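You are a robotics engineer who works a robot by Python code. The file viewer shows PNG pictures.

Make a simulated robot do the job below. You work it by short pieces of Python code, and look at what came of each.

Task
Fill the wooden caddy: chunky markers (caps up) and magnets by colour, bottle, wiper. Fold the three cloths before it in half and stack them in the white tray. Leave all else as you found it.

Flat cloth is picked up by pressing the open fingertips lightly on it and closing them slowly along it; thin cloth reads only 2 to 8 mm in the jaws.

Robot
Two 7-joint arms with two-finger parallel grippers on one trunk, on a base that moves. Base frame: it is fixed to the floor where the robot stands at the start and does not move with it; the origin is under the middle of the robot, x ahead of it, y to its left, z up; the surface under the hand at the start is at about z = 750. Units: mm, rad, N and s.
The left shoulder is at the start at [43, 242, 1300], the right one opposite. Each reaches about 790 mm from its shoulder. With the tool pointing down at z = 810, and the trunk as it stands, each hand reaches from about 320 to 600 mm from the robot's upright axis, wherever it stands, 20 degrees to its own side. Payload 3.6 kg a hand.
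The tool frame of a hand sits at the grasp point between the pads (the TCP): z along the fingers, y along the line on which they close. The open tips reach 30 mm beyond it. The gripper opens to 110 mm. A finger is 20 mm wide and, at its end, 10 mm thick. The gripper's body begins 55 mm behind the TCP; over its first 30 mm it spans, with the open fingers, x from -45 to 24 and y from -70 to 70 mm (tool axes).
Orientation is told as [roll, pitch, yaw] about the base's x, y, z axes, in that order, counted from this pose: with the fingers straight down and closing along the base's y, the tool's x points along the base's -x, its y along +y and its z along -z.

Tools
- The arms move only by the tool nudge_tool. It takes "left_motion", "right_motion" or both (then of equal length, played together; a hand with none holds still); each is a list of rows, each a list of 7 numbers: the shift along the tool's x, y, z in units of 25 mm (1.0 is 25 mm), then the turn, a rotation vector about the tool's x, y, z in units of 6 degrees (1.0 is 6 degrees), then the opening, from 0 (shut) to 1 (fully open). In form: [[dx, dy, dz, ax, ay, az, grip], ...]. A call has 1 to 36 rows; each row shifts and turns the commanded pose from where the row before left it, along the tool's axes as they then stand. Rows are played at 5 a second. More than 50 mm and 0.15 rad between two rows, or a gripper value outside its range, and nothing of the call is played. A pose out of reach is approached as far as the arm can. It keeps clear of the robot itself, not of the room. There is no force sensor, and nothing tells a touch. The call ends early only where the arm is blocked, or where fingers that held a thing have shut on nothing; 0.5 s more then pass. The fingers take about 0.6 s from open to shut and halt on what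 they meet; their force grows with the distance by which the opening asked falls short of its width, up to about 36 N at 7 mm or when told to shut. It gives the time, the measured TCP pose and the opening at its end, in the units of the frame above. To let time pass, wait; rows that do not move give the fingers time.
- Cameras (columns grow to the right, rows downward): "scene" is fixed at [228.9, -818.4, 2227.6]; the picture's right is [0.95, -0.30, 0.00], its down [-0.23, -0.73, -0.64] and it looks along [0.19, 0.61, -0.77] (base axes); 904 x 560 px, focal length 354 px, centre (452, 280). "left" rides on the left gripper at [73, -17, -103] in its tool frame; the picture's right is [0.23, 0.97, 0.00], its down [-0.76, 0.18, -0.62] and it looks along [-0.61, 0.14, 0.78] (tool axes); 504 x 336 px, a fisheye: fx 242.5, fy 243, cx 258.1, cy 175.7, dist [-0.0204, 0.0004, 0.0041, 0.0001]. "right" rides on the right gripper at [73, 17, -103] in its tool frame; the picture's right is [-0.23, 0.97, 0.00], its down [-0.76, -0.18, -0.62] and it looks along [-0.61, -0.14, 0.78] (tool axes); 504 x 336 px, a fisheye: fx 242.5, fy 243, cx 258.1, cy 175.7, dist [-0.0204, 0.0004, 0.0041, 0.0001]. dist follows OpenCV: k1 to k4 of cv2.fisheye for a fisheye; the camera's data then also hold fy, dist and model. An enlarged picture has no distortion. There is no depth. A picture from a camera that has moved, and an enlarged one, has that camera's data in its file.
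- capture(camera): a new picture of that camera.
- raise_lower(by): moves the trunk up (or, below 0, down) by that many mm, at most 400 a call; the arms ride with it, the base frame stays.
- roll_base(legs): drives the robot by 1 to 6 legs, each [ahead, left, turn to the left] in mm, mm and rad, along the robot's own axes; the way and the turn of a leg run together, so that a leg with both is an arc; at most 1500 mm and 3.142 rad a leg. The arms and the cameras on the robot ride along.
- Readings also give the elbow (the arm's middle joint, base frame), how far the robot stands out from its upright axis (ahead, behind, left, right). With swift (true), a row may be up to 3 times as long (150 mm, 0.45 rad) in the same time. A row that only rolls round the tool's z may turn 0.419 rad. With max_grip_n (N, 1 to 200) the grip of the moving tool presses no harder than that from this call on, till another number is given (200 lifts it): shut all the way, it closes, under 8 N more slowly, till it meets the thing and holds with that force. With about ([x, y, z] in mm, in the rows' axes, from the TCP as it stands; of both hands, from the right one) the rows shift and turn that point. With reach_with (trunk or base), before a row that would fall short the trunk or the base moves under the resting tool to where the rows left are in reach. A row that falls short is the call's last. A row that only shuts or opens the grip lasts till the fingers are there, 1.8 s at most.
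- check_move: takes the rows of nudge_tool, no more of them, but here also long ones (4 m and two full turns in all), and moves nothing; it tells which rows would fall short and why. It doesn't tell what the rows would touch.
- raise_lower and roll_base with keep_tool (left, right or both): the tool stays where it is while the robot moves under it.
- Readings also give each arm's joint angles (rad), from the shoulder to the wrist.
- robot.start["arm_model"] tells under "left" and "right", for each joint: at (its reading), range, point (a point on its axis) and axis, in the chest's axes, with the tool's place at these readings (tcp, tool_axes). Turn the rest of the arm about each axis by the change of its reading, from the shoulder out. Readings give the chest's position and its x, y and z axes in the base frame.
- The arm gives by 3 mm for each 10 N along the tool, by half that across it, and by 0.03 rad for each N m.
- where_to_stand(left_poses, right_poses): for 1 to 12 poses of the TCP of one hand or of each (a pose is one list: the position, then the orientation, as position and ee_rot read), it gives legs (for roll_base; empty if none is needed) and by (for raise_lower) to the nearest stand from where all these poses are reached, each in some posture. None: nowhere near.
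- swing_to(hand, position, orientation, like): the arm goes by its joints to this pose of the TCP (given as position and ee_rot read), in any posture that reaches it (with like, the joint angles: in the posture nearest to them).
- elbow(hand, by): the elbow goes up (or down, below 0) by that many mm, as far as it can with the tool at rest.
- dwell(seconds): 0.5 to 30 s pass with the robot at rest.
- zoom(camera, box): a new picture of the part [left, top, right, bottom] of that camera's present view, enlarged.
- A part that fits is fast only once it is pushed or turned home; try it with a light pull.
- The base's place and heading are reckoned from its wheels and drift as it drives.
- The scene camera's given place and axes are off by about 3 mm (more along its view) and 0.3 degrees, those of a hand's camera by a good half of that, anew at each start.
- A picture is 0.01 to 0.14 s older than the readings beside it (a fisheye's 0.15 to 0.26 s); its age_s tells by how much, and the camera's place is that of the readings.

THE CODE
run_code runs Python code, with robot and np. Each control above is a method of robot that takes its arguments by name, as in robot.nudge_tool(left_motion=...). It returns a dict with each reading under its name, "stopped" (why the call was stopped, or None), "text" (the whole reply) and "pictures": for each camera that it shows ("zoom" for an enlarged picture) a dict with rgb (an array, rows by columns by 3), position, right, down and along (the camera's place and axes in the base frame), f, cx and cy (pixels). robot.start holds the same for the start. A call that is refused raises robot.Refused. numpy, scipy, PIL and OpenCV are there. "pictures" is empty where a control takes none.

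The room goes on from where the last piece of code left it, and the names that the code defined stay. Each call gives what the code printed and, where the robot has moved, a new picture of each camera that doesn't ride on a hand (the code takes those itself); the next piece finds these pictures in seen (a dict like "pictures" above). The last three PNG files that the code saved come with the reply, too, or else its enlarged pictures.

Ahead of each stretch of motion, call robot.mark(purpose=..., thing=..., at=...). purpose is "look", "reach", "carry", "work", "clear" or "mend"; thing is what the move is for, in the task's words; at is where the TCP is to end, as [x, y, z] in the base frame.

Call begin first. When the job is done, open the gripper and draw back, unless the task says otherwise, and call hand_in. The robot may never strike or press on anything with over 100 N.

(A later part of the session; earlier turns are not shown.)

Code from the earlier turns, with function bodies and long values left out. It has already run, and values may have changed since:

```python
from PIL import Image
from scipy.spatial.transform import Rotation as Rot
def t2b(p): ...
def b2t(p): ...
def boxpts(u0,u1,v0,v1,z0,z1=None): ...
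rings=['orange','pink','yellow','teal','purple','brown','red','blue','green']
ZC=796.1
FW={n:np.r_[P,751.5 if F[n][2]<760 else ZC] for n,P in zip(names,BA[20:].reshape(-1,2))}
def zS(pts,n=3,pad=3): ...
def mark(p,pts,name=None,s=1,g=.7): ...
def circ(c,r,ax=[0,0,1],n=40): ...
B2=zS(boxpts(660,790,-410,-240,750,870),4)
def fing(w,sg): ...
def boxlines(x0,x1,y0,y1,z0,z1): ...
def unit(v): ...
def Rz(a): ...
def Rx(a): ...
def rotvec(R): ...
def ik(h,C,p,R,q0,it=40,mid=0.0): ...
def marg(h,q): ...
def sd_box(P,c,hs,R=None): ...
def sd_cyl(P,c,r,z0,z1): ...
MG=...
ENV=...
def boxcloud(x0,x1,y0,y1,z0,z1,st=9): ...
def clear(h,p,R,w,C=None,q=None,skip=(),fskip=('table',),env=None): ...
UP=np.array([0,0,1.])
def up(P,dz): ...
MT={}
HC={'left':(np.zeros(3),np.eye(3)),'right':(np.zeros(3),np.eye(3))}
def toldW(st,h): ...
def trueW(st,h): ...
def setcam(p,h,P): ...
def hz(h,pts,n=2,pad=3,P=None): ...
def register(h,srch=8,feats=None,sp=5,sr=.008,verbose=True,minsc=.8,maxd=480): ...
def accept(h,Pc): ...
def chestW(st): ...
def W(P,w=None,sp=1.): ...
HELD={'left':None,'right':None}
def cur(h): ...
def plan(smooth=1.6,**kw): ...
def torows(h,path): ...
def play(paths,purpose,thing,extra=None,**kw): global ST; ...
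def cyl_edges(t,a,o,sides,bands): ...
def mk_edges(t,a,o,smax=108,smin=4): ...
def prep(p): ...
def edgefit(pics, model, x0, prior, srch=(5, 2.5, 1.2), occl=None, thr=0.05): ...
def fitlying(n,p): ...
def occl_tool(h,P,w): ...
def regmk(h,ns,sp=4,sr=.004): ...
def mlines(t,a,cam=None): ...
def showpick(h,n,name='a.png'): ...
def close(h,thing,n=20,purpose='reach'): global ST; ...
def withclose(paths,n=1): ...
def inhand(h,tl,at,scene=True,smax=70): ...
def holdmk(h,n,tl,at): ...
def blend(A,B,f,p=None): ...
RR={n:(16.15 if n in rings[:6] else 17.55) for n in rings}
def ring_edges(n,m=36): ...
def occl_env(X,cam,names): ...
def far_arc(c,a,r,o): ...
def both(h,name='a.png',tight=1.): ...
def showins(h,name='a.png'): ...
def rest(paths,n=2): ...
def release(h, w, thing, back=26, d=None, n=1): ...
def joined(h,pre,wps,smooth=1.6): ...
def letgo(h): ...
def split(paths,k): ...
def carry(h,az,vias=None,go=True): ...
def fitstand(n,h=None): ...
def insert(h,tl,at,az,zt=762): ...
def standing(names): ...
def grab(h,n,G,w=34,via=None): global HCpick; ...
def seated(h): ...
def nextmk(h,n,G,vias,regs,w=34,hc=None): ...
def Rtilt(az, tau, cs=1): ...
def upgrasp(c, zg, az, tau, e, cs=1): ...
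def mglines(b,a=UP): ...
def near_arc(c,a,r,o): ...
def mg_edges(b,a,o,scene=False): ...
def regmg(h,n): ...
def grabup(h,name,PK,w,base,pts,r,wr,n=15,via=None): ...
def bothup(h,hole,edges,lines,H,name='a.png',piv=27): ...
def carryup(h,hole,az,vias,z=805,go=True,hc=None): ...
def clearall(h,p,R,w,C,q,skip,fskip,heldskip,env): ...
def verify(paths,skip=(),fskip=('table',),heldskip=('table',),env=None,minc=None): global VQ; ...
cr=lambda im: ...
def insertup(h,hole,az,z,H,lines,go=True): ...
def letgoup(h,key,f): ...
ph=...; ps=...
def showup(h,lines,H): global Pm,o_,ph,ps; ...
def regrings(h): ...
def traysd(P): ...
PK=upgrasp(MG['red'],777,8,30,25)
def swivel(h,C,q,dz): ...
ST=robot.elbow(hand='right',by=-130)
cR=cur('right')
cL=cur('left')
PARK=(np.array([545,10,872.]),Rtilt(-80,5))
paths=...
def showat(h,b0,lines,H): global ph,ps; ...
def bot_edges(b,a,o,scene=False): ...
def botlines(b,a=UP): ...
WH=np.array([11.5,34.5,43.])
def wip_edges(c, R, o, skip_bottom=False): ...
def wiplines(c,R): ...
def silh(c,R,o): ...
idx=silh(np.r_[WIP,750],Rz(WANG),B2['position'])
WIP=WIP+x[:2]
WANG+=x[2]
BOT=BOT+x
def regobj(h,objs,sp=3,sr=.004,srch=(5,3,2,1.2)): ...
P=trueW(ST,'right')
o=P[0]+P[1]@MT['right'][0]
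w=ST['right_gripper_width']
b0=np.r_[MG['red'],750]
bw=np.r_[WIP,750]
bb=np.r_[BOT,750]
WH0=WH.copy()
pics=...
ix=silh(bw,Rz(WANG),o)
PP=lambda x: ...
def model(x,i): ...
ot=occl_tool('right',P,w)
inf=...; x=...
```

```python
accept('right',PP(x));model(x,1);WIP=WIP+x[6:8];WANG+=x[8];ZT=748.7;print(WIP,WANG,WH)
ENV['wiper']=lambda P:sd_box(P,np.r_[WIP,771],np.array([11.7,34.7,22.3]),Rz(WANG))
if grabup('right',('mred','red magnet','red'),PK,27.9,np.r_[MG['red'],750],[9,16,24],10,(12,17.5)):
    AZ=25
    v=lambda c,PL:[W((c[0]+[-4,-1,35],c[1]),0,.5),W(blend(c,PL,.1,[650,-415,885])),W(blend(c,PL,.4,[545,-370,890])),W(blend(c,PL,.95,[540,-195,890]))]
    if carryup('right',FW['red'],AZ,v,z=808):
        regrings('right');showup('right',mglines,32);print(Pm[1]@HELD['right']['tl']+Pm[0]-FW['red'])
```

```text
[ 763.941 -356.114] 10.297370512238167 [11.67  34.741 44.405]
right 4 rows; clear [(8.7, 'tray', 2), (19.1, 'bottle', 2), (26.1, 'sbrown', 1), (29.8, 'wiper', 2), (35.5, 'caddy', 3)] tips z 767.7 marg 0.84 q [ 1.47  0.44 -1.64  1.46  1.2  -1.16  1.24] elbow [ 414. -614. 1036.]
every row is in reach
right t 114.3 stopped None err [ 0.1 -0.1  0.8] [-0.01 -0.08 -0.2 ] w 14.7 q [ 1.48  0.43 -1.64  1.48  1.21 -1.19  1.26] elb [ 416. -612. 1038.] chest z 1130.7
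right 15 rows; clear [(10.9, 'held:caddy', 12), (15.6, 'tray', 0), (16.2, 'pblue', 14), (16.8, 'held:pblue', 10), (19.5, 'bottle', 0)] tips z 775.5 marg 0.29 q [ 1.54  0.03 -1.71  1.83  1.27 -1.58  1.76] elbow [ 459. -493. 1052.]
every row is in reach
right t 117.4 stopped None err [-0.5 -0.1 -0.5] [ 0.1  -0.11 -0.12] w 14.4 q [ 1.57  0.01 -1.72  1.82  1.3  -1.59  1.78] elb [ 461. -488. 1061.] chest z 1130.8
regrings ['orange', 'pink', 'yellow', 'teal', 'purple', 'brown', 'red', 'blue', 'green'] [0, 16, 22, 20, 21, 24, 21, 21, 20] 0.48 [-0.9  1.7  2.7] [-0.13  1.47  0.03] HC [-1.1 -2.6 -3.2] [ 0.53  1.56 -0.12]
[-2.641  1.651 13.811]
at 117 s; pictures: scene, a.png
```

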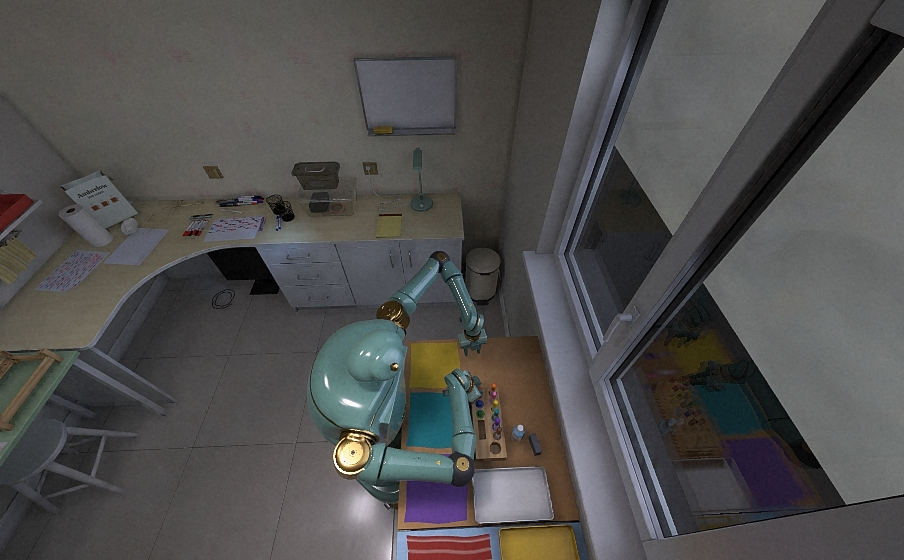

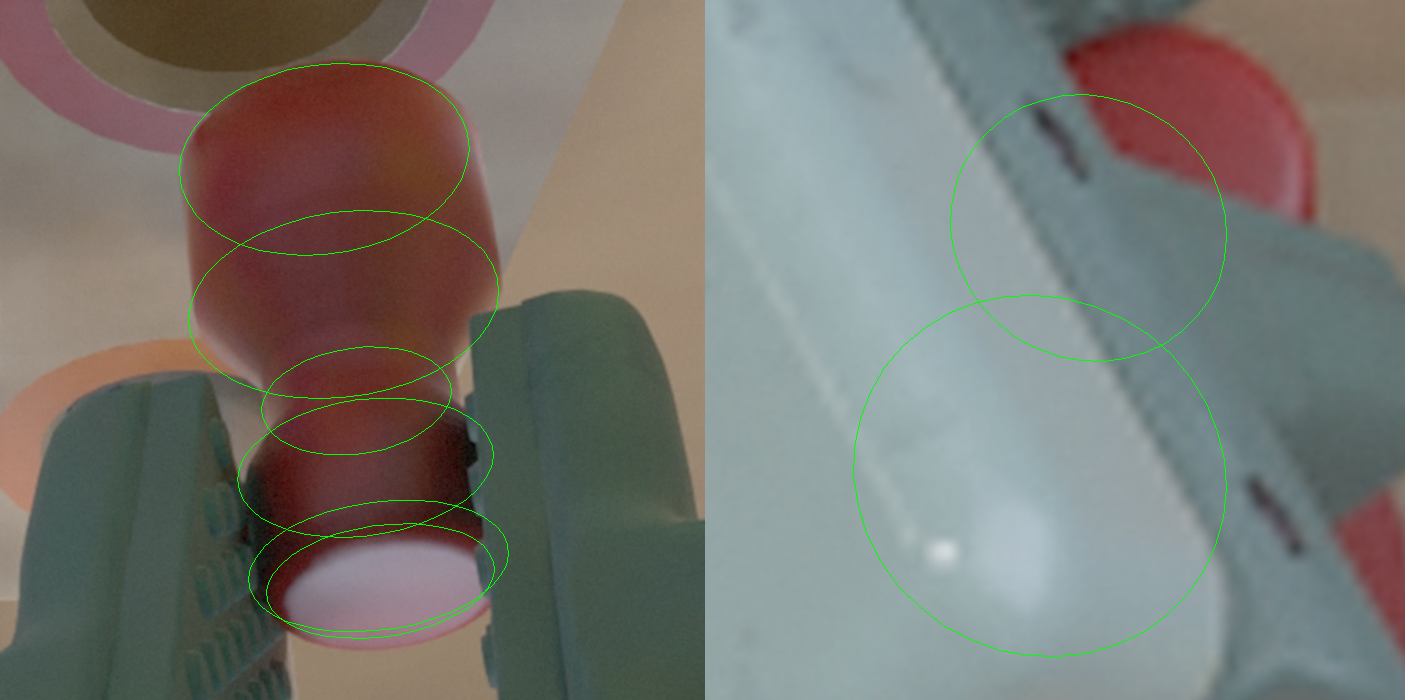

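```python
HC['right']=(np.array([1.5,-1.,-3.]),Rot.from_rotvec(np.radians([0.2,.2,.2])).as_matrix())
Pc=register('right',srch=8,sp=4,sr=.008,minsc=.6)
if Pc: accept('right',Pc)
regrings('right')
P=trueW(ST,'right');p=hz('right',boxpts(545,640,-250,-130,ZC),3,pad=5)
mark(p,[circ(FW[k],RR[k]) for k in rings]+boxlines(531,645.9,-402.7,-132.9,ZT,ZC),'b.png',2,.55)
showup('right',mglines,32);print(Pm[1]@HELD['right']['tl']+Pm[0]-FW['red'])
```

```text
right reg [('y1', 0.92, 0.3), ('pink', 0.77, 0.4), ('yellow', 0.71, 0.5), ('teal', 0.79, 0.2), ('purple', 0.79, 0.1), ('brown', 0.65, 0.8), ('blue', 0.66, 0.2), ('s1', 0.83, 0.2), ('s3', 0.75, 1.5)] 
  true-told [ 2.6  0.2 -4.2] [ 0.51  0.61 -0.34] sd [0.5 0.3 0.3] [0.12 0.29 0.09] true [ 553.3 -160.5  858.6]
regrings ['orange', 'pink', 'yellow', 'teal', 'purple', 'brown', 'red', 'blue', 'green'] [3, 24, 27, 24, 27, 27, 27, 28, 28] 0.06 [ 0.3  0.1 -0.1] [-0.07  0.2  -0.03] HC [ 2.8  0.3 -4.3] [ 0.44  0.81 -0.37]
[ 1.929  4.493 12.861]
at 117 s; pictures: b.png, a.png
```

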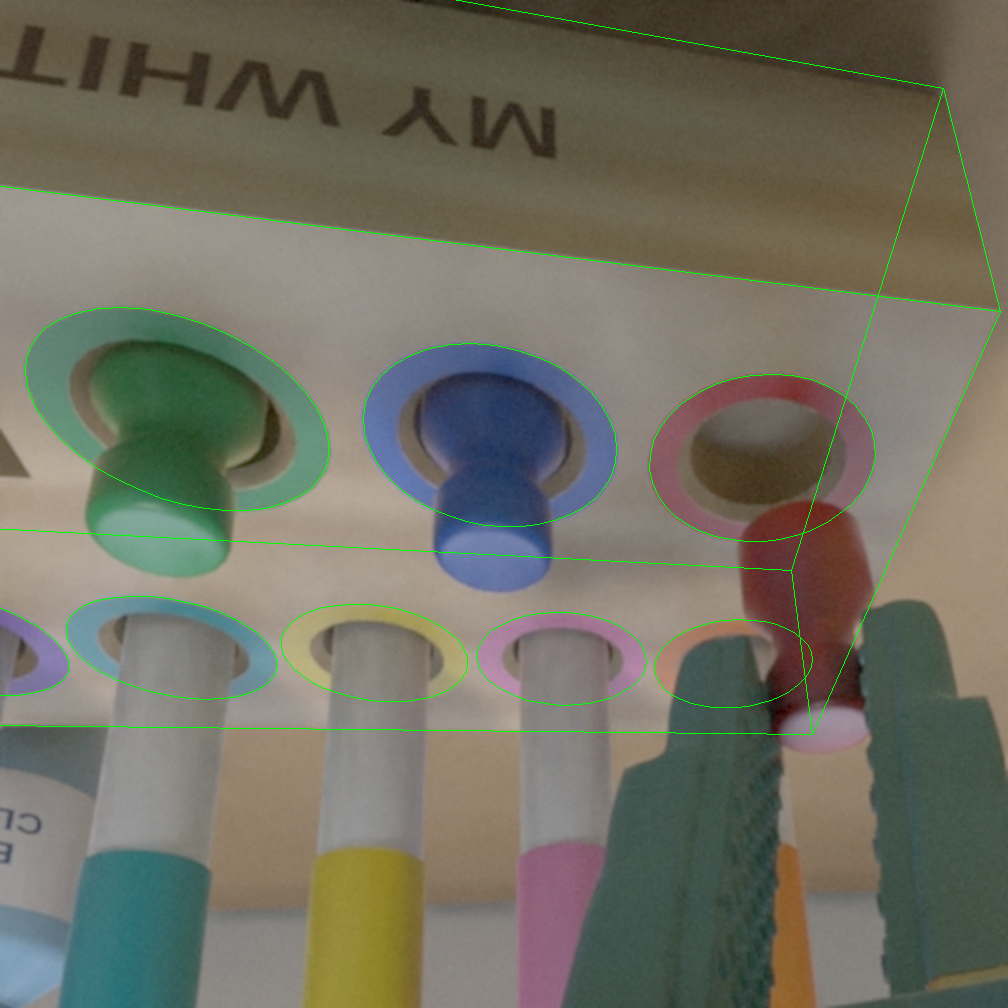

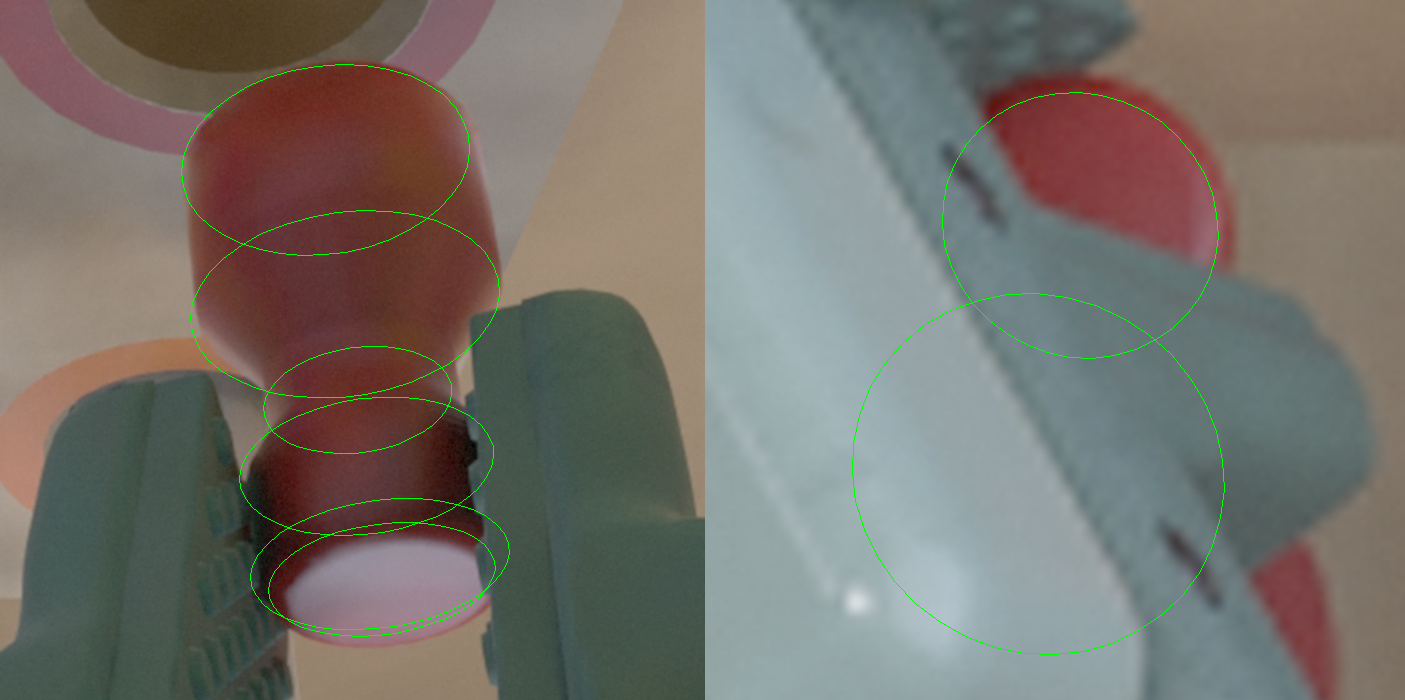

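```python
print(insertup('right',FW['red'],AZ,785.2,32,mglines))
HCplaceR=HC['right']
BH=np.array([606.53,-368.42,ZC]);SL=np.array([562.6,-299.33,ZC]);C=chestW(ST);QR=np.array(ST['right_joint angles'])
env=dict(ENV);env['pred']=lambda P:sd_cyl(P,FW['red'],8,796,818)
for tau in(10,25,40):
    o=[]
    for az in(0,20,40):
        P=upgrasp(BOT,850,az,tau,18);q,e=ik('right',C,*P,QR,it=80,mid=1)
        o.append((az,clear('right',*P,40,C,q,skip=['bottle'],env=env),round(float(marg('right',q)),2) if e<5e-3 else None,round(float(q[3]),1)))
    print('bottle',tau,*o);o=[]
    for az in(0,20,40,60):
        P=upgrasp(BH,862,az,tau,18);q,e=ik('right',C,*P,QR,it=80,mid=1)
        o.append((az,clear('right',*P,32,C,q,env={k:v for k,v in env.items() if k!='bottle'}),round(float(marg('right',q)),2) if e<5e-3 else None,round(float(q[3]),1)))
    print(' place',tau,*o)
env['bottle']=lambda P:np.minimum(sd_cyl(P,BH,20,760,843),sd_cyl(P,BH,12,830,878))
for nm,daz,w,w2 in(('ends',0,84,76),('sides',90,38,31)):
  for tau in(15,25,35,45):
    P=upgrasp(WIP,784,WANG+daz,tau,24);q,e=ik('right',C,*P,QR,it=80,mid=1)
    P2=upgrasp(SL,810,daz,tau,24);q2,e2=ik('right',C,*P2,q,it=80,mid=1)
    print(nm,tau,clear('right',*P,w,C,q,skip=['wiper'],env=env),round(e,3),q.round(1),'|',clear('right',*P2,w2,C,q2,env=env),round(e2,3),q2.round(1))
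```

```text
right 6 rows; clear [(7.5, 'caddy', 5), (11.2, 'pblue', 4), (22.0, 'held:pblue', 3), (28.9, 'sorange', 0), (33.3, 'spink', 2)] tips z 803.6 marg 0.41 q [ 1.51  0.02 -1.75  1.8   1.21 -1.53  1.75] elbow [ 456. -492. 1041.]
every row is in reach
right t 118.9 stopped None err [ 1.  -0.4  0.1] [-0.1   0.11  0.11] w 14.4 q [ 1.52  0.02 -1.75  1.81  1.22 -1.55  1.76] elb [ 457. -492. 1044.] chest z 1130.8
base [  0.9  -0.4 -10.8] [0.002 0.002 1.   ]
True
bottle 10 (0, (55.4, 'spurple'), 0.52, 1.2) (20, (45.4, 'spurple'), 0.55, 1.2) (40, (38.9, 'spurple'), 0.56, 1.2)
 place 10 (0, (8.4, 'sbrown'), 0.76, 1.8) (20, (9.5, 'sbrown'), 0.76, 1.8) (40, (17.2, 'sbrown'), 0.78, 1.7) (60, (23.8, 'sbrown'), 0.82, 1.7)
bottle 25 (0, (36.4, 'spurple'), 0.64, 1.5) (20, (31.3, 'spurple'), 0.7, 1.5) (40, (31.2, 'sbrown'), 0.74, 1.4)
 place 25 (0, (8.4, 'sbrown'), 0.55, 2.0) (20, (7.7, 'sbrown'), 0.54, 2.0) (40, (15.0, 'sbrown'), 0.59, 1.9) (60, (21.7, 'sbrown'), 0.69, 1.8)
bottle 40 (0, (16.7, 'spurple'), 0.7, 1.7) (20, (15.5, 'spurple'), 0.81, 1.7) (40, (14.1, 'sbrown'), 0.84, 1.6)
 place 40 (0, (8.5, 'sbrown'), 0.4, 2.1) (20, (6.8, 'sbrown'), 0.39, 2.1) (40, (13.8, 'sbrown'), 0.47, 2.0) (60, (20.5, 'sbrown'), 0.62, 1.9)
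ends 15 (16.0, 'sbrown') 0.001 [ 1.5  0.  -1.6  0.8  1.7 -1.3  0.8] | (3.4, 'pgreen') 0.0 [ 1.7  0.3 -1.9  1.9  1.6 -1.5  2. ]
ends 25 (-3.0, 'bottle') 0.0 [ 1.5  0.2 -1.7  1.1  1.5 -1.2  1. ] | (3.5, 'pgreen') 0.0 [ 1.6  0.3 -1.8  2.   1.4 -1.6  2.1]
ends 35 (-11.0, 'bottle') 0.0 [ 1.5  0.3 -1.7  1.2  1.2 -1.   1.2] | (3.2, 'caddy') 0.0 [ 1.5  0.3 -1.8  2.1  1.1 -1.8  2.2]
ends 45 (-16.9, 'bottle') 0.0 [ 1.4  0.3 -1.7  1.4  0.8 -0.9  1.4] | (2.6, 'caddy') 0.0 [ 1.2  0.4 -1.7  2.1  0.8 -2.   2.2]
sides 15 (24.5, 'sill') 0.181 [ 1.5  0.  -1.4  0.6  2.1 -1.6 -0.9] | (5.5, 'caddy') 0.001 [ 1.5  0.4 -1.6  1.7  1.8 -1.5 -0. ]
sides 25 (27.6, 'sill') 0.202 [ 1.6  0.1 -1.8  0.6  2.6 -1.4 -1.2] | (1.6, 'bottle') 0.001 [ 1.9  0.4 -2.1  1.7  2.1 -0.8 -0.4]
sides 35 (35.9, 'sill') 0.29 [ 1.5 -0.1 -1.6  0.1  2.7 -1.7 -1.3] | (-9.7, 'bottle') 0.958 [ 1.6 -0.4 -1.2  0.1  2.6 -2.2 -1.2]
sides 45 (17.8, 'tray') 0.337 [ 1.4 -0.1 -1.4  0.1  2.7 -1.8 -1.4] | (-10.1, 'bottle') 1.108 [ 1.6 -0.4 -1.   0.1  2.6 -2.2 -1.3]
at 119 s; pictures: scene, a.png
```

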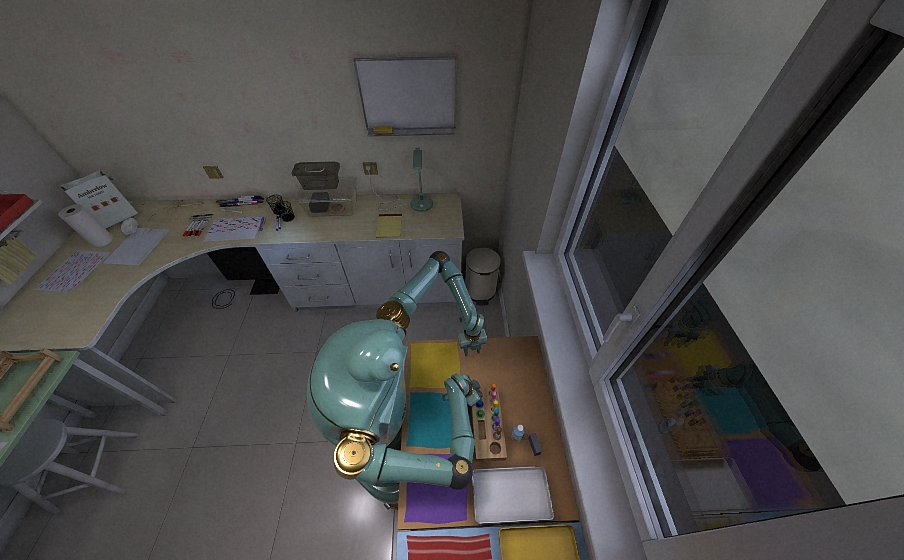

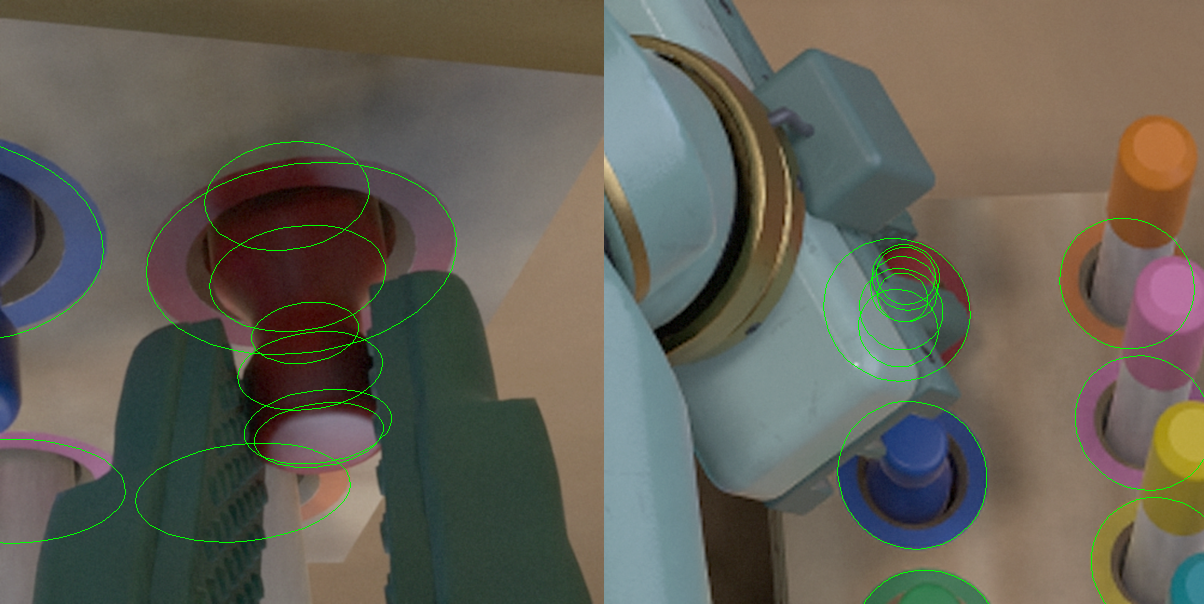

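```python
letgoup('right','pred',lambda P:sd_cyl(P,FW['red'],8,796,818))
HC['right']=(np.array([.5,-3.5,-5.5]),Rot.from_rotvec(np.radians([.5,.3,-.15])).as_matrix())
pre,B=release('right',24,'',back=26,d=-cur('right')[1][:,2]+[0,0,.5])
PK=upgrasp(BOT,850,25,20,20)
paths=rest(joined('right',pre,[W(B,24,.45),W(blend(B,PK,.2,[540,-215,905]),36),W(blend(B,PK,.6,[590,-320,945]),40),W((PK[0]+[-25,-12,62],PK[1])),W((PK[0]+[-6,-3,36],PK[1]),40,.6)]))
if verify(paths,skip=['pred']):
    a,b=split(paths,3)
    play(a,'clear','red magnet');play(b,'reach','bottle')
    Pc=register('right',srch=8,sp=3,sr=.006,minsc=.6)
    if Pc: accept('right',Pc)
    regobj('right',['bottle','bhole','wiper'],sp=2,sr=.001,srch=(4,3,2,1.2))
```

```text
right 14 rows; clear [(3.0, 'pblue', 0), (6.4, 'caddy', 0), (13.6, 'bottle', 11), (29.6, 'spink', 0), (30.1, 'spurple', 8)] tips z 802.5 marg 0.44 q [ 1.65  0.3  -1.54  1.46  1.7  -1.5   1.01] elbow [ 445. -577. 1091.]
every row is in reach
right t 120.1 stopped None err [-1.1 -0.2  0. ] [ 0.01 -0.04  0.01] w 24.6 q [ 1.57  0.04 -1.73  1.88  1.28 -1.6   1.8 ] elb [ 459. -499. 1058.] chest z 1130.8
right t 122.5 stopped None err [ 0.7 -0.2 -0.6] [-0.04  0.05  0.06] w 38.4 q [ 1.66  0.29 -1.52  1.46  1.7  -1.52  1.02] elb [ 446. -575. 1092.] chest z 1130.8
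right reg [('c2', 0.76, 0.1)] 
  true-told [ 0.9 -1.3 -5.9] [ 0.55  0.29 -0.16] sd [1.2 1.1 2.8] [0.34 0.34 0.34] true [ 688.5 -324.   903.8]
regobj [76, 16, 34] 0.21 [-0.5 -0.  -0.2] [ 0.02 -0.71 -0.38] sd [0.3 0.1 0.2] HC [ 0.4 -1.4 -6. ] [ 0.57 -0.42 -0.53]
at 123 s; pictures: scene, a.png
```

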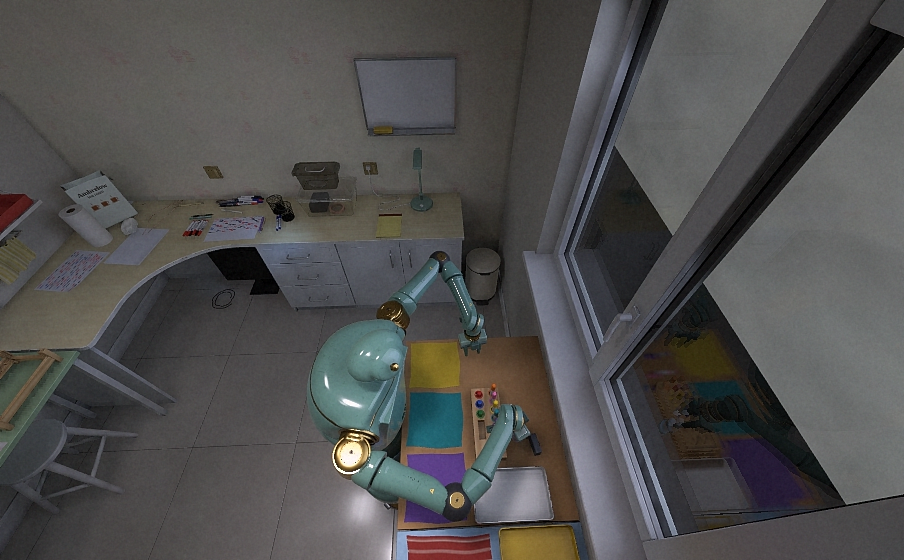

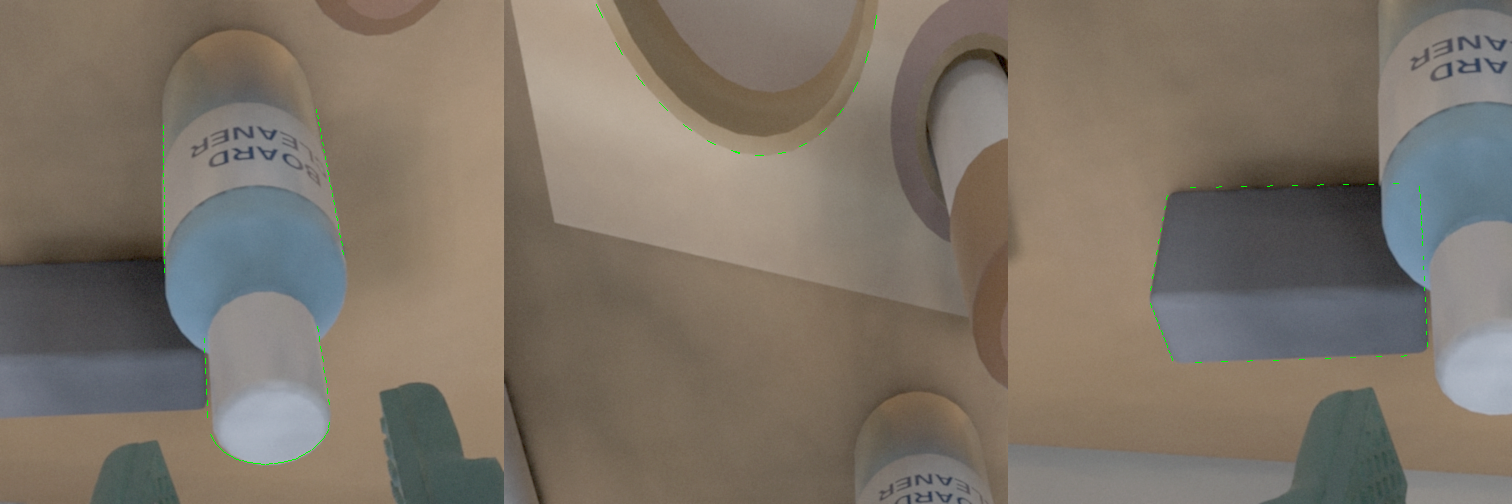

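```python
def botlines(b,a=UP): return [circ(b+a*z,r,a) for z,r in((1,19.5),(76,20),(88,12),(115.3,12))]
if grabup('right',('bottle','bottle','bottle'),PK,38.4,np.r_[BOT,ZT],[20,35,50,65],20,(20,26),n=25):
    HELD['right']['pts']=np.vstack([HELD['right']['pts']]);AZ=45
    v=lambda c,PL:[W((c[0]+[0,-2,50],c[1]),0,.5),W(blend(c,PL,.5,(c[0]+[-25,-50,78])),0,.7)]
    if carryup('right',BH,AZ,v,z=808):
        regobj('right',['bhole','brown','slot'],sp=3,sr=.004,srch=(4,3,2,1.2))
        P=trueW(ST,'right');t=P[1]@HELD['right']['tl']+P[0];a=P[1]@HELD['right']['at'];print(t-BH,a)
        p=hz('right',[t-UP*25,t+UP*115],3,pad=25);ps=zS([t,t+UP*115],4,pad=10)
        Image.fromarray(np.hstack([mark(p,botlines(t,a)+[circ(BH,23)],None,1.6)[:800],mark(ps,botlines(t,a)+[circ(BH,23)],None,800/560)[:800,300:1000]])).save('b.png')
```

```text
right 5 rows; clear [(37.7, 'spurple', 4)] tips z 837.2 marg 0.67 q [ 1.58  0.27 -1.54  1.4   1.62 -1.44  0.97] elbow [ 444. -568. 1068.]
every row is in reach
right t 126.0 stopped None err [-0.7  0.3  0.8] [ 0.13  0.01 -0.3 ] w 21.9 q [ 1.59  0.27 -1.53  1.4   1.64 -1.47  0.98] elb [ 446. -566. 1072.] chest z 1130.8
right 11 rows; clear [(11.9, 'held:caddy', 8), (14.3, 'held:sbrown', 6), (27.1, 'held:wiper', 1), (36.9, 'sbrown', 10)] tips z 844.3 marg 0.63 q [ 1.63  0.61 -1.46  1.88  1.82 -1.55  0.76] elbow [ 395. -660. 1091.]
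every row is in reach
right t 128.3 stopped None err [ 0.5 -0.3  0.4] [-0.16  0.3   0.12] w 21.9 q [ 1.65  0.6  -1.45  1.87  1.86 -1.59  0.77] elb [ 398. -658. 1095.] chest z 1130.8
regobj [19, 12, 44] 0.07 [2.5 0.9 2.4] [ 0.09  1.33 -0.05] sd [1.  0.4 0.5] HC [ 2.9 -0.5 -3.6] [ 0.65  0.91 -0.59]
[-0.376  0.489 14.596] [0.028 0.001 1.   ]
at 128 s; pictures: scene, a.png, b.png
```

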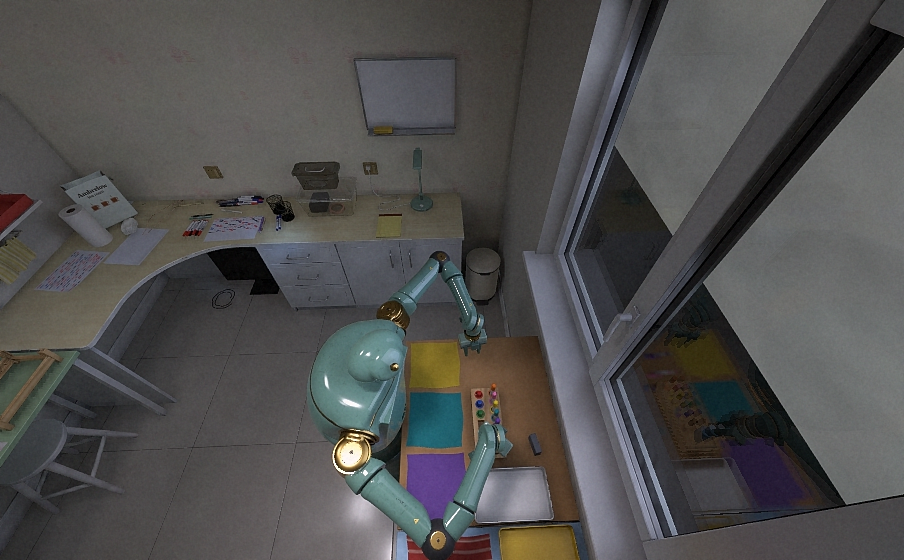

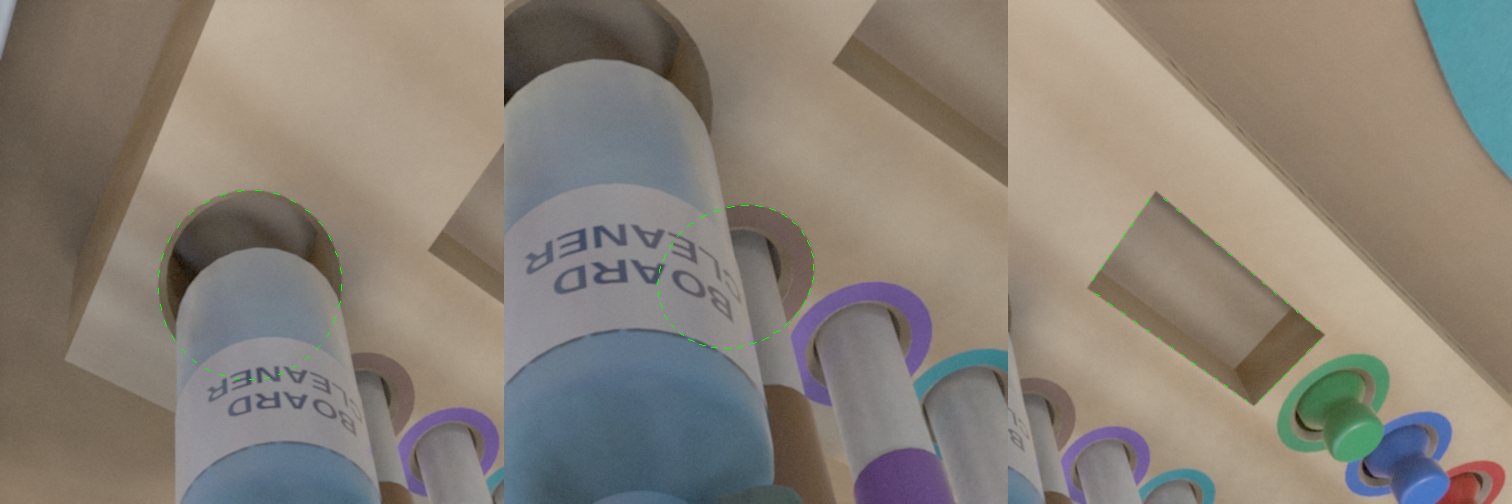

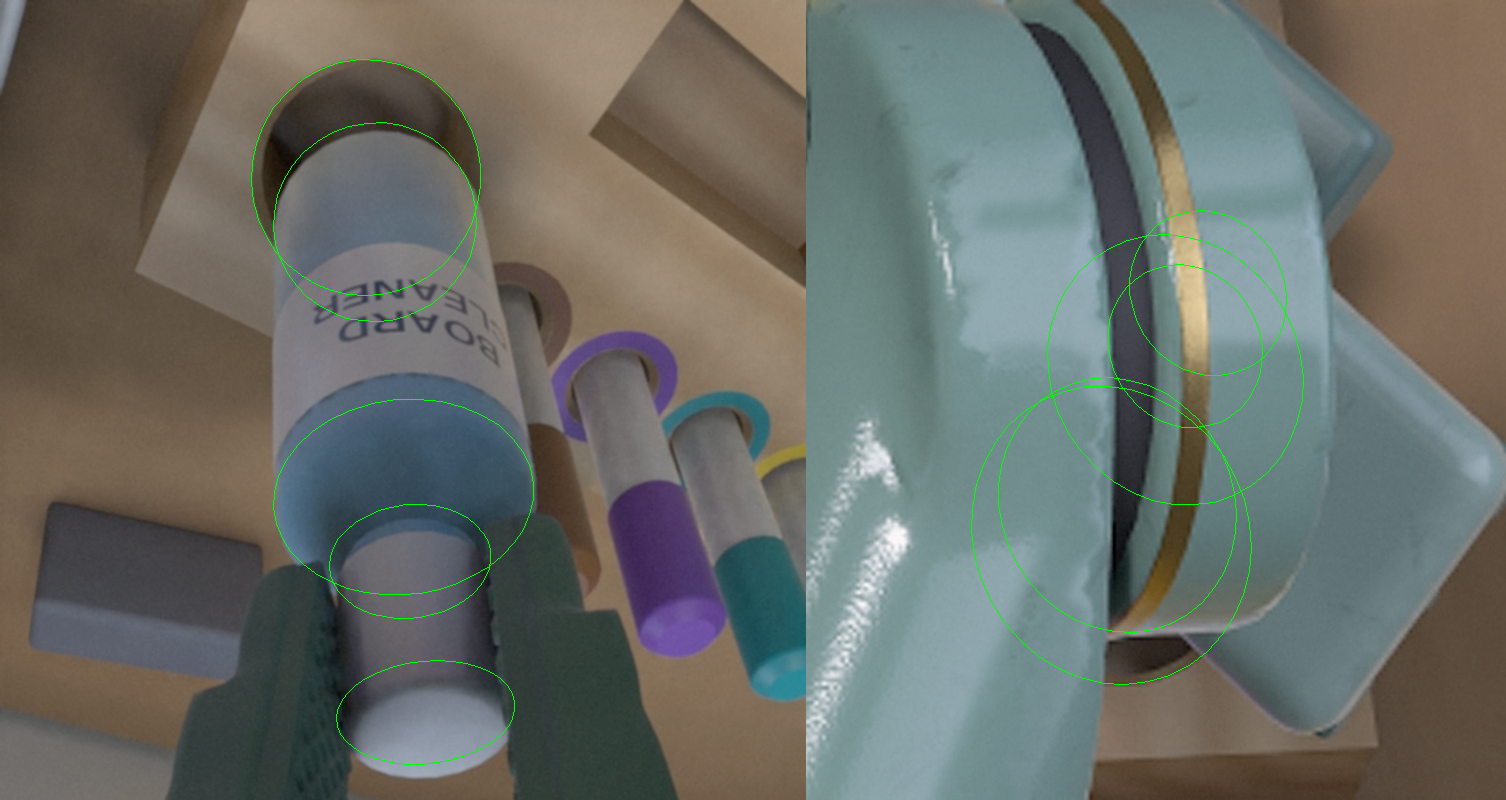

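```python
tw=t+[.4,1.0,1.3];aw=unit(a+UP)
HELD['right'].update(tl=P[1].T@(tw-P[0]),at=P[1].T@aw)
print(insertup('right',BH,AZ,762,115,botlines))
```

```text
right 9 rows; clear [(15.9, 'held:sbrown', 0), (18.3, 'sbrown', 8)] tips z 849.9 marg 0.65 q [ 1.53  0.6  -1.47  1.85  1.7  -1.5   0.75] elbow [ 392. -656. 1063.]
every row is in reach
right t 130.4 stopped None err [1.2 0.3 0.1] [0.08 0.   0.36] w 21.9 q [ 1.54  0.6  -1.47  1.87  1.7  -1.5   0.75] elb [ 392. -657. 1065.] chest z 1130.8
base [  1.1   0.5 -33.9] [-0.    -0.002  1.   ]
True
at 130 s; pictures: scene, a.png
```

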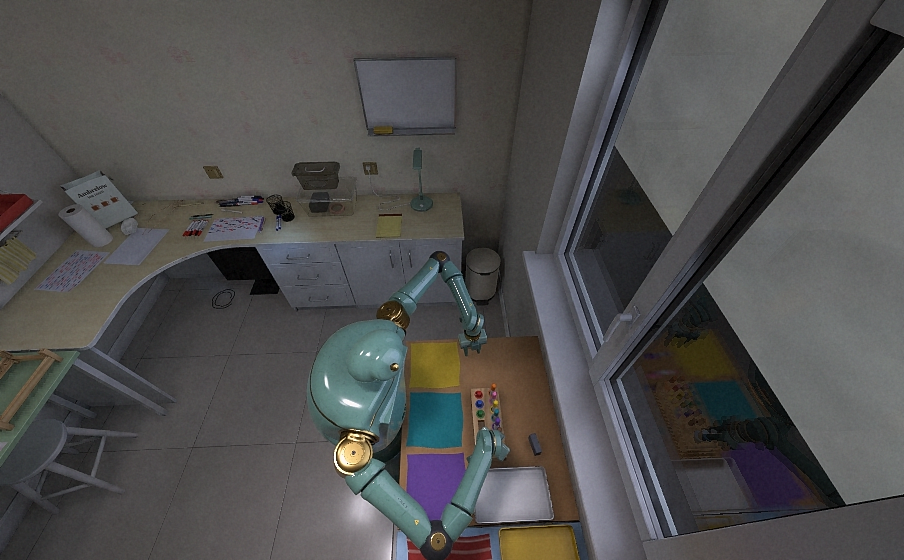

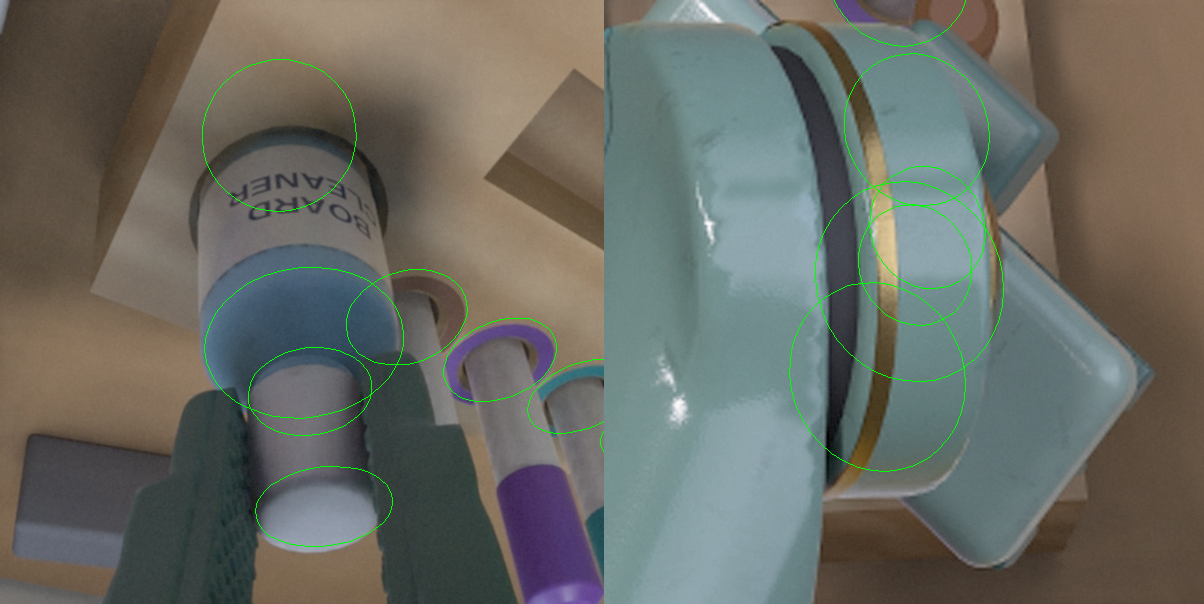

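```python
HCplaceR=HC['right']
letgoup('right','sbottle',lambda P:np.minimum(sd_cyl(P,BH,20.5,760,845),sd_cyl(P,BH,12.5,830,878)))
HC['right']=(np.array([0,-3.5,-6.]),Rot.from_rotvec(np.radians([.6,.2,-.3])).as_matrix())
pre,B=release('right',32,'',back=42,d=[-.1,-.1,1])
PK=upgrasp(WIP,784,WANG,13,22)
paths=rest(joined('right',pre,[W(B,32,.5),W(blend(B,PK,.45,[675,-372,925]),70),W((PK[0]+[-8,0,62],PK[1]),84),W((PK[0]+[-2,0,28],PK[1]),84,.6)]))
if verify(paths,skip=['sbottle']):
    a,b=split(paths,3)
    play(a,'clear','bottle');play(b,'reach','wiper')
    def wip_edges2(c,R,o): return wip_edges(c,R,o)
    P=trueW(ST,'right');o=P[0]+P[1]@MT['right'][0];w=ST['right_gripper_width'];bw=np.r_[WIP,ZT]
    p=hz('right',np.vstack(wiplines(bw,Rz(WANG))),3,pad=22);ix=silh(bw,Rz(WANG),o)
    def model(x,i):
        cam=setcam(p,'right',(P[0]+x[:3],Rot.from_rotvec(x[3:]).as_matrix()@P[1]));E=wip_edges(bw,Rz(WANG),cam['position']);return cam,[E[k][:2] for k in ix]
    x,inf=edgefit([p],model,np.zeros(6),np.array([1,1,1,.0015,.0015,.006]),srch=(5,3,2,1.2),occl=occl_tool('right',P,w))
    print(x[:3],np.degrees(x[3:]),inf);Pw=(P[0]+x[:3],Rot.from_rotvec(x[3:]).as_matrix()@P[1])
    mark(model(x,0)[0],wiplines(bw,Rz(WANG)),'a.png',1.5,.55)
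    FG=[g@Pw[1].T+Pw[0] for g in fing(w+2,1)+fing(w+2,-1)+boxlines(-45,-24,-16,16,-108,-64)]
    mark(zS(np.vstack(FG+[np.array([[600,-330,875]])]),3,pad=6),FG+wiplines(bw,Rz(WANG)),'b.png',1.3)
```

```text
right 13 rows; clear [(11.1, 'wiper', 12), (21.4, 'sbrown', 0), (32.9, 'tray', 12), (33.6, 'sbottle', 12)] tips z 802.0 marg 0.44 q [ 1.55  0.03 -1.52  0.78  1.72 -1.47  0.84] elbow [ 460. -496. 1060.]
every row is in reach
right t 131.7 stopped None err [-1.1 -0.1 -0.3] [-0.04 -0.04 -0.53] w 32.1 q [ 1.59  0.62 -1.46  1.9   1.76 -1.54  0.79] elb [ 392. -661. 1080.] chest z 1130.8
right t 133.8 stopped None err [0.3 0.8 1.1] [ 0.27 -0.16  0.07] w 83.1 q [ 1.56  0.04 -1.51  0.8   1.71 -1.48  0.86] elb [ 461. -496. 1063.] chest z 1130.8
[ 0.258 -0.541 -1.897] [ 0.008  0.99  -0.586] {'n': [54], 'med': 0.08, 'sd': array([0.45 , 0.113, 0.226, 0.001, 0.006, 0.005])}
at 134 s; pictures: scene, a.png, b.png
```

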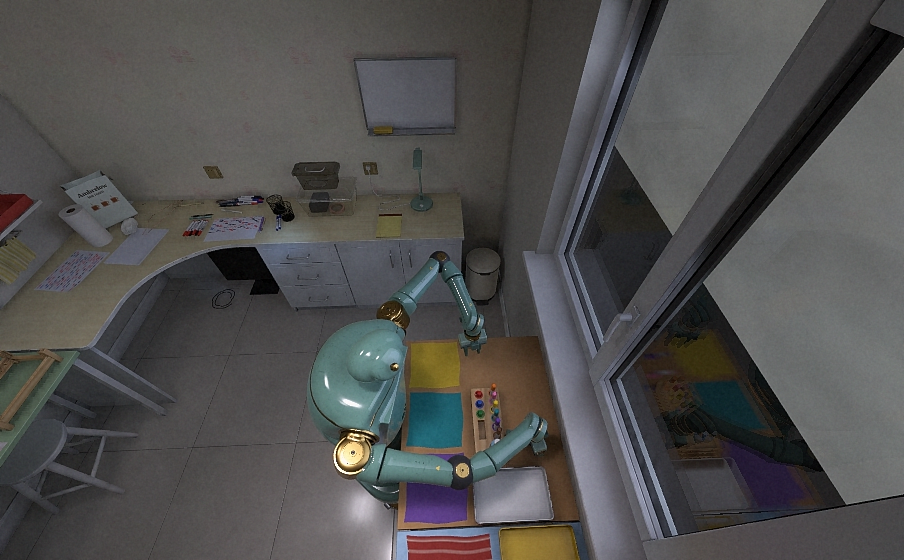

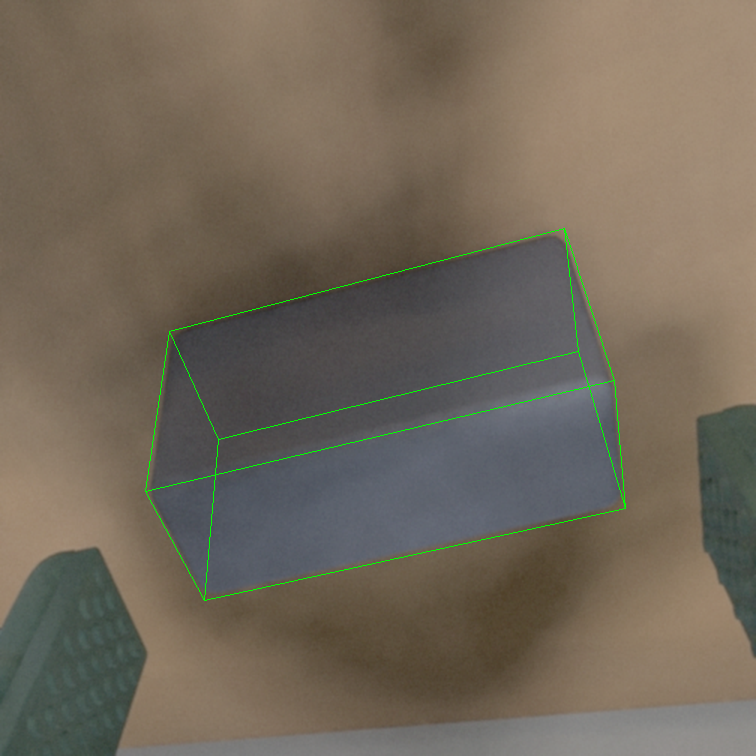

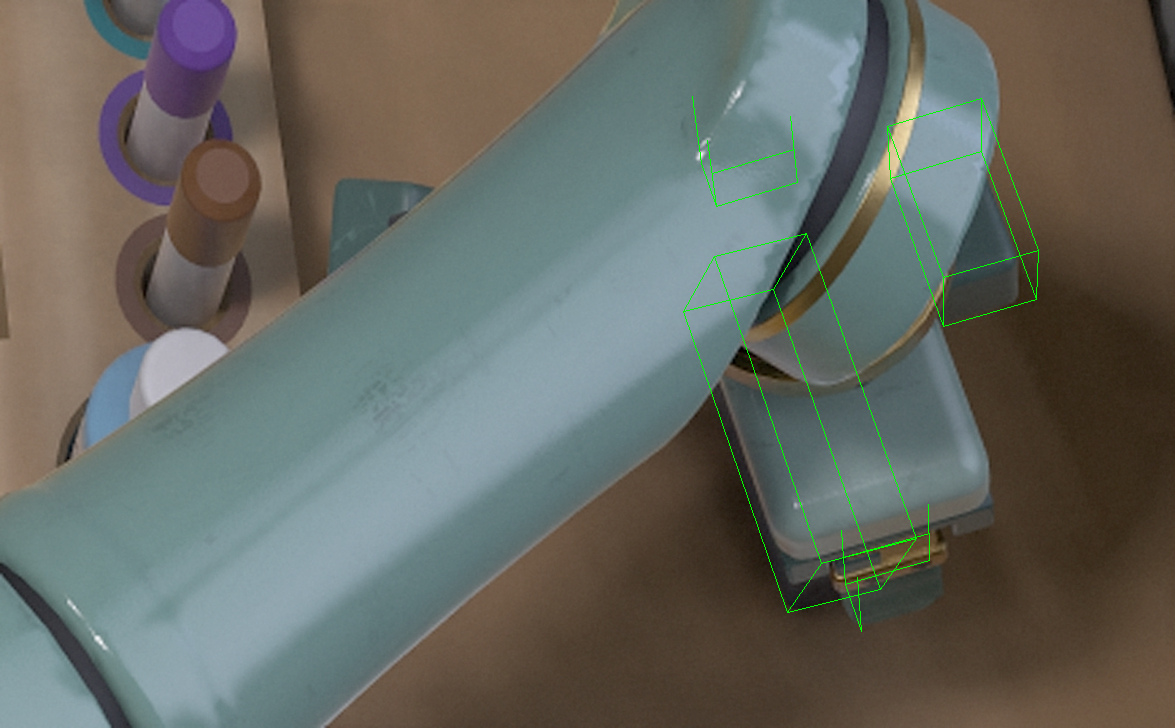

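```python
accept('right',(Pw[0]+[.8,0,.3],Rot.from_rotvec(np.radians([0,-.5,.15])).as_matrix()@Pw[1]))
paths=withclose(plan(smooth=1.2,right=[W(PK,83.1,.35)]))
if verify(paths,skip=['wiper']):
    play(paths,'reach','wiper',max_grip_n=20)
    if 65<ST['right_gripper_width']<71:
        P=trueW(ST,'right');tl=P[1].T@(np.r_[WIP,ZT]-P[0]);at=P[1].T@UP;tl[1]=0;at[1]=0;at=unit(at);ENV.pop('wiper')
        ey=np.array([0,1.,0]);RW=np.stack([np.cross(ey,at),ey,at],1)
        HELD['right']=dict(w=69.4,pts=tl+boxcloud(-11,11,-34,34,.7,43.7,8)@RW.T,r=.7,tl=tl,at=at,n='wiper',thing='wiper');AZ=0
        v=lambda c,PL:[W((c[0]+[-3,0,55],c[1]),0,.6),W(blend(c,PL,.3,[705,-340,958])),W(blend(c,PL,.95,[565,-300,958])),W(up(PL,60))]
        HC['right']=(np.array([2.8,-.3,-3.9]),Rot.from_rotvec(np.radians([.55,.8,-.5])).as_matrix())
        if carryup('right',SL,AZ,v,z=806):
            regobj('right',['slot','green','blue','bhole'],sp=2,sr=.003,srch=(4,3,2,1.2))
            P=trueW(ST,'right');t=P[1]@tl+P[0];Rw=P[1]@RW;print(t-SL,np.degrees(rotvec(Rw)))
            p=hz('right',np.vstack(wiplines(t,Rw)+wiplines(t-UP*12,Rw)),3,pad=10)
            mark(p,wiplines(t,Rw)+boxlines(549.4,575.85,-335.65,-263,ZC,ZC),'b.png',2,.55)
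```

```text
right 4 rows; clear [(18.5, 'sbrown', 3), (22.9, 'sbottle', 3), (25.5, 'tray', 2)] tips z 774.0 marg 0.39 q [ 1.51 -0.01 -1.51  0.68  1.67 -1.4   0.77] elbow [ 458. -482. 1046.]
every row is in reach
right t 135.9 stopped None err [ 0.2 -0.3 -0. ] [-0.06  0.03  0.22] w 69.0 q [ 1.52  0.   -1.52  0.73  1.66 -1.42  0.8 ] elb [ 459. -486. 1049.] chest z 1130.8
right 14 rows; clear [(9.9, 'held:caddy', 13), (15.8, 'pgreen', 13), (17.0, 'held:pgreen', 13), (20.0, 'sbottle', 13), (23.8, 'sbrown', 0)] tips z 786.2 marg 0.39 q [ 1.66  0.3  -1.71  1.88  1.71 -1.7   1.97] elbow [ 444. -577. 1089.]
every row is in reach
right t 139.0 stopped None err [ 0.1  0.2 -0.8] [-0.12  0.18 -0.22] w 69.0 q [ 1.73  0.29 -1.77  1.9   1.71 -1.65  1.99] elb [ 447. -574. 1107.] chest z 1130.4
regobj [15, 28, 29, 5] 0.08 [-1.4  0.5  0.4] [0.   0.06 0.52] sd [0.2 0.2 0.3] HC [ 1.4  0.2 -3.5] [0.55 0.86 0.02]
[-1.496  0.638  9.444] [-0.118  0.239  0.313]
at 139 s; pictures: scene, a.png, b.png
```

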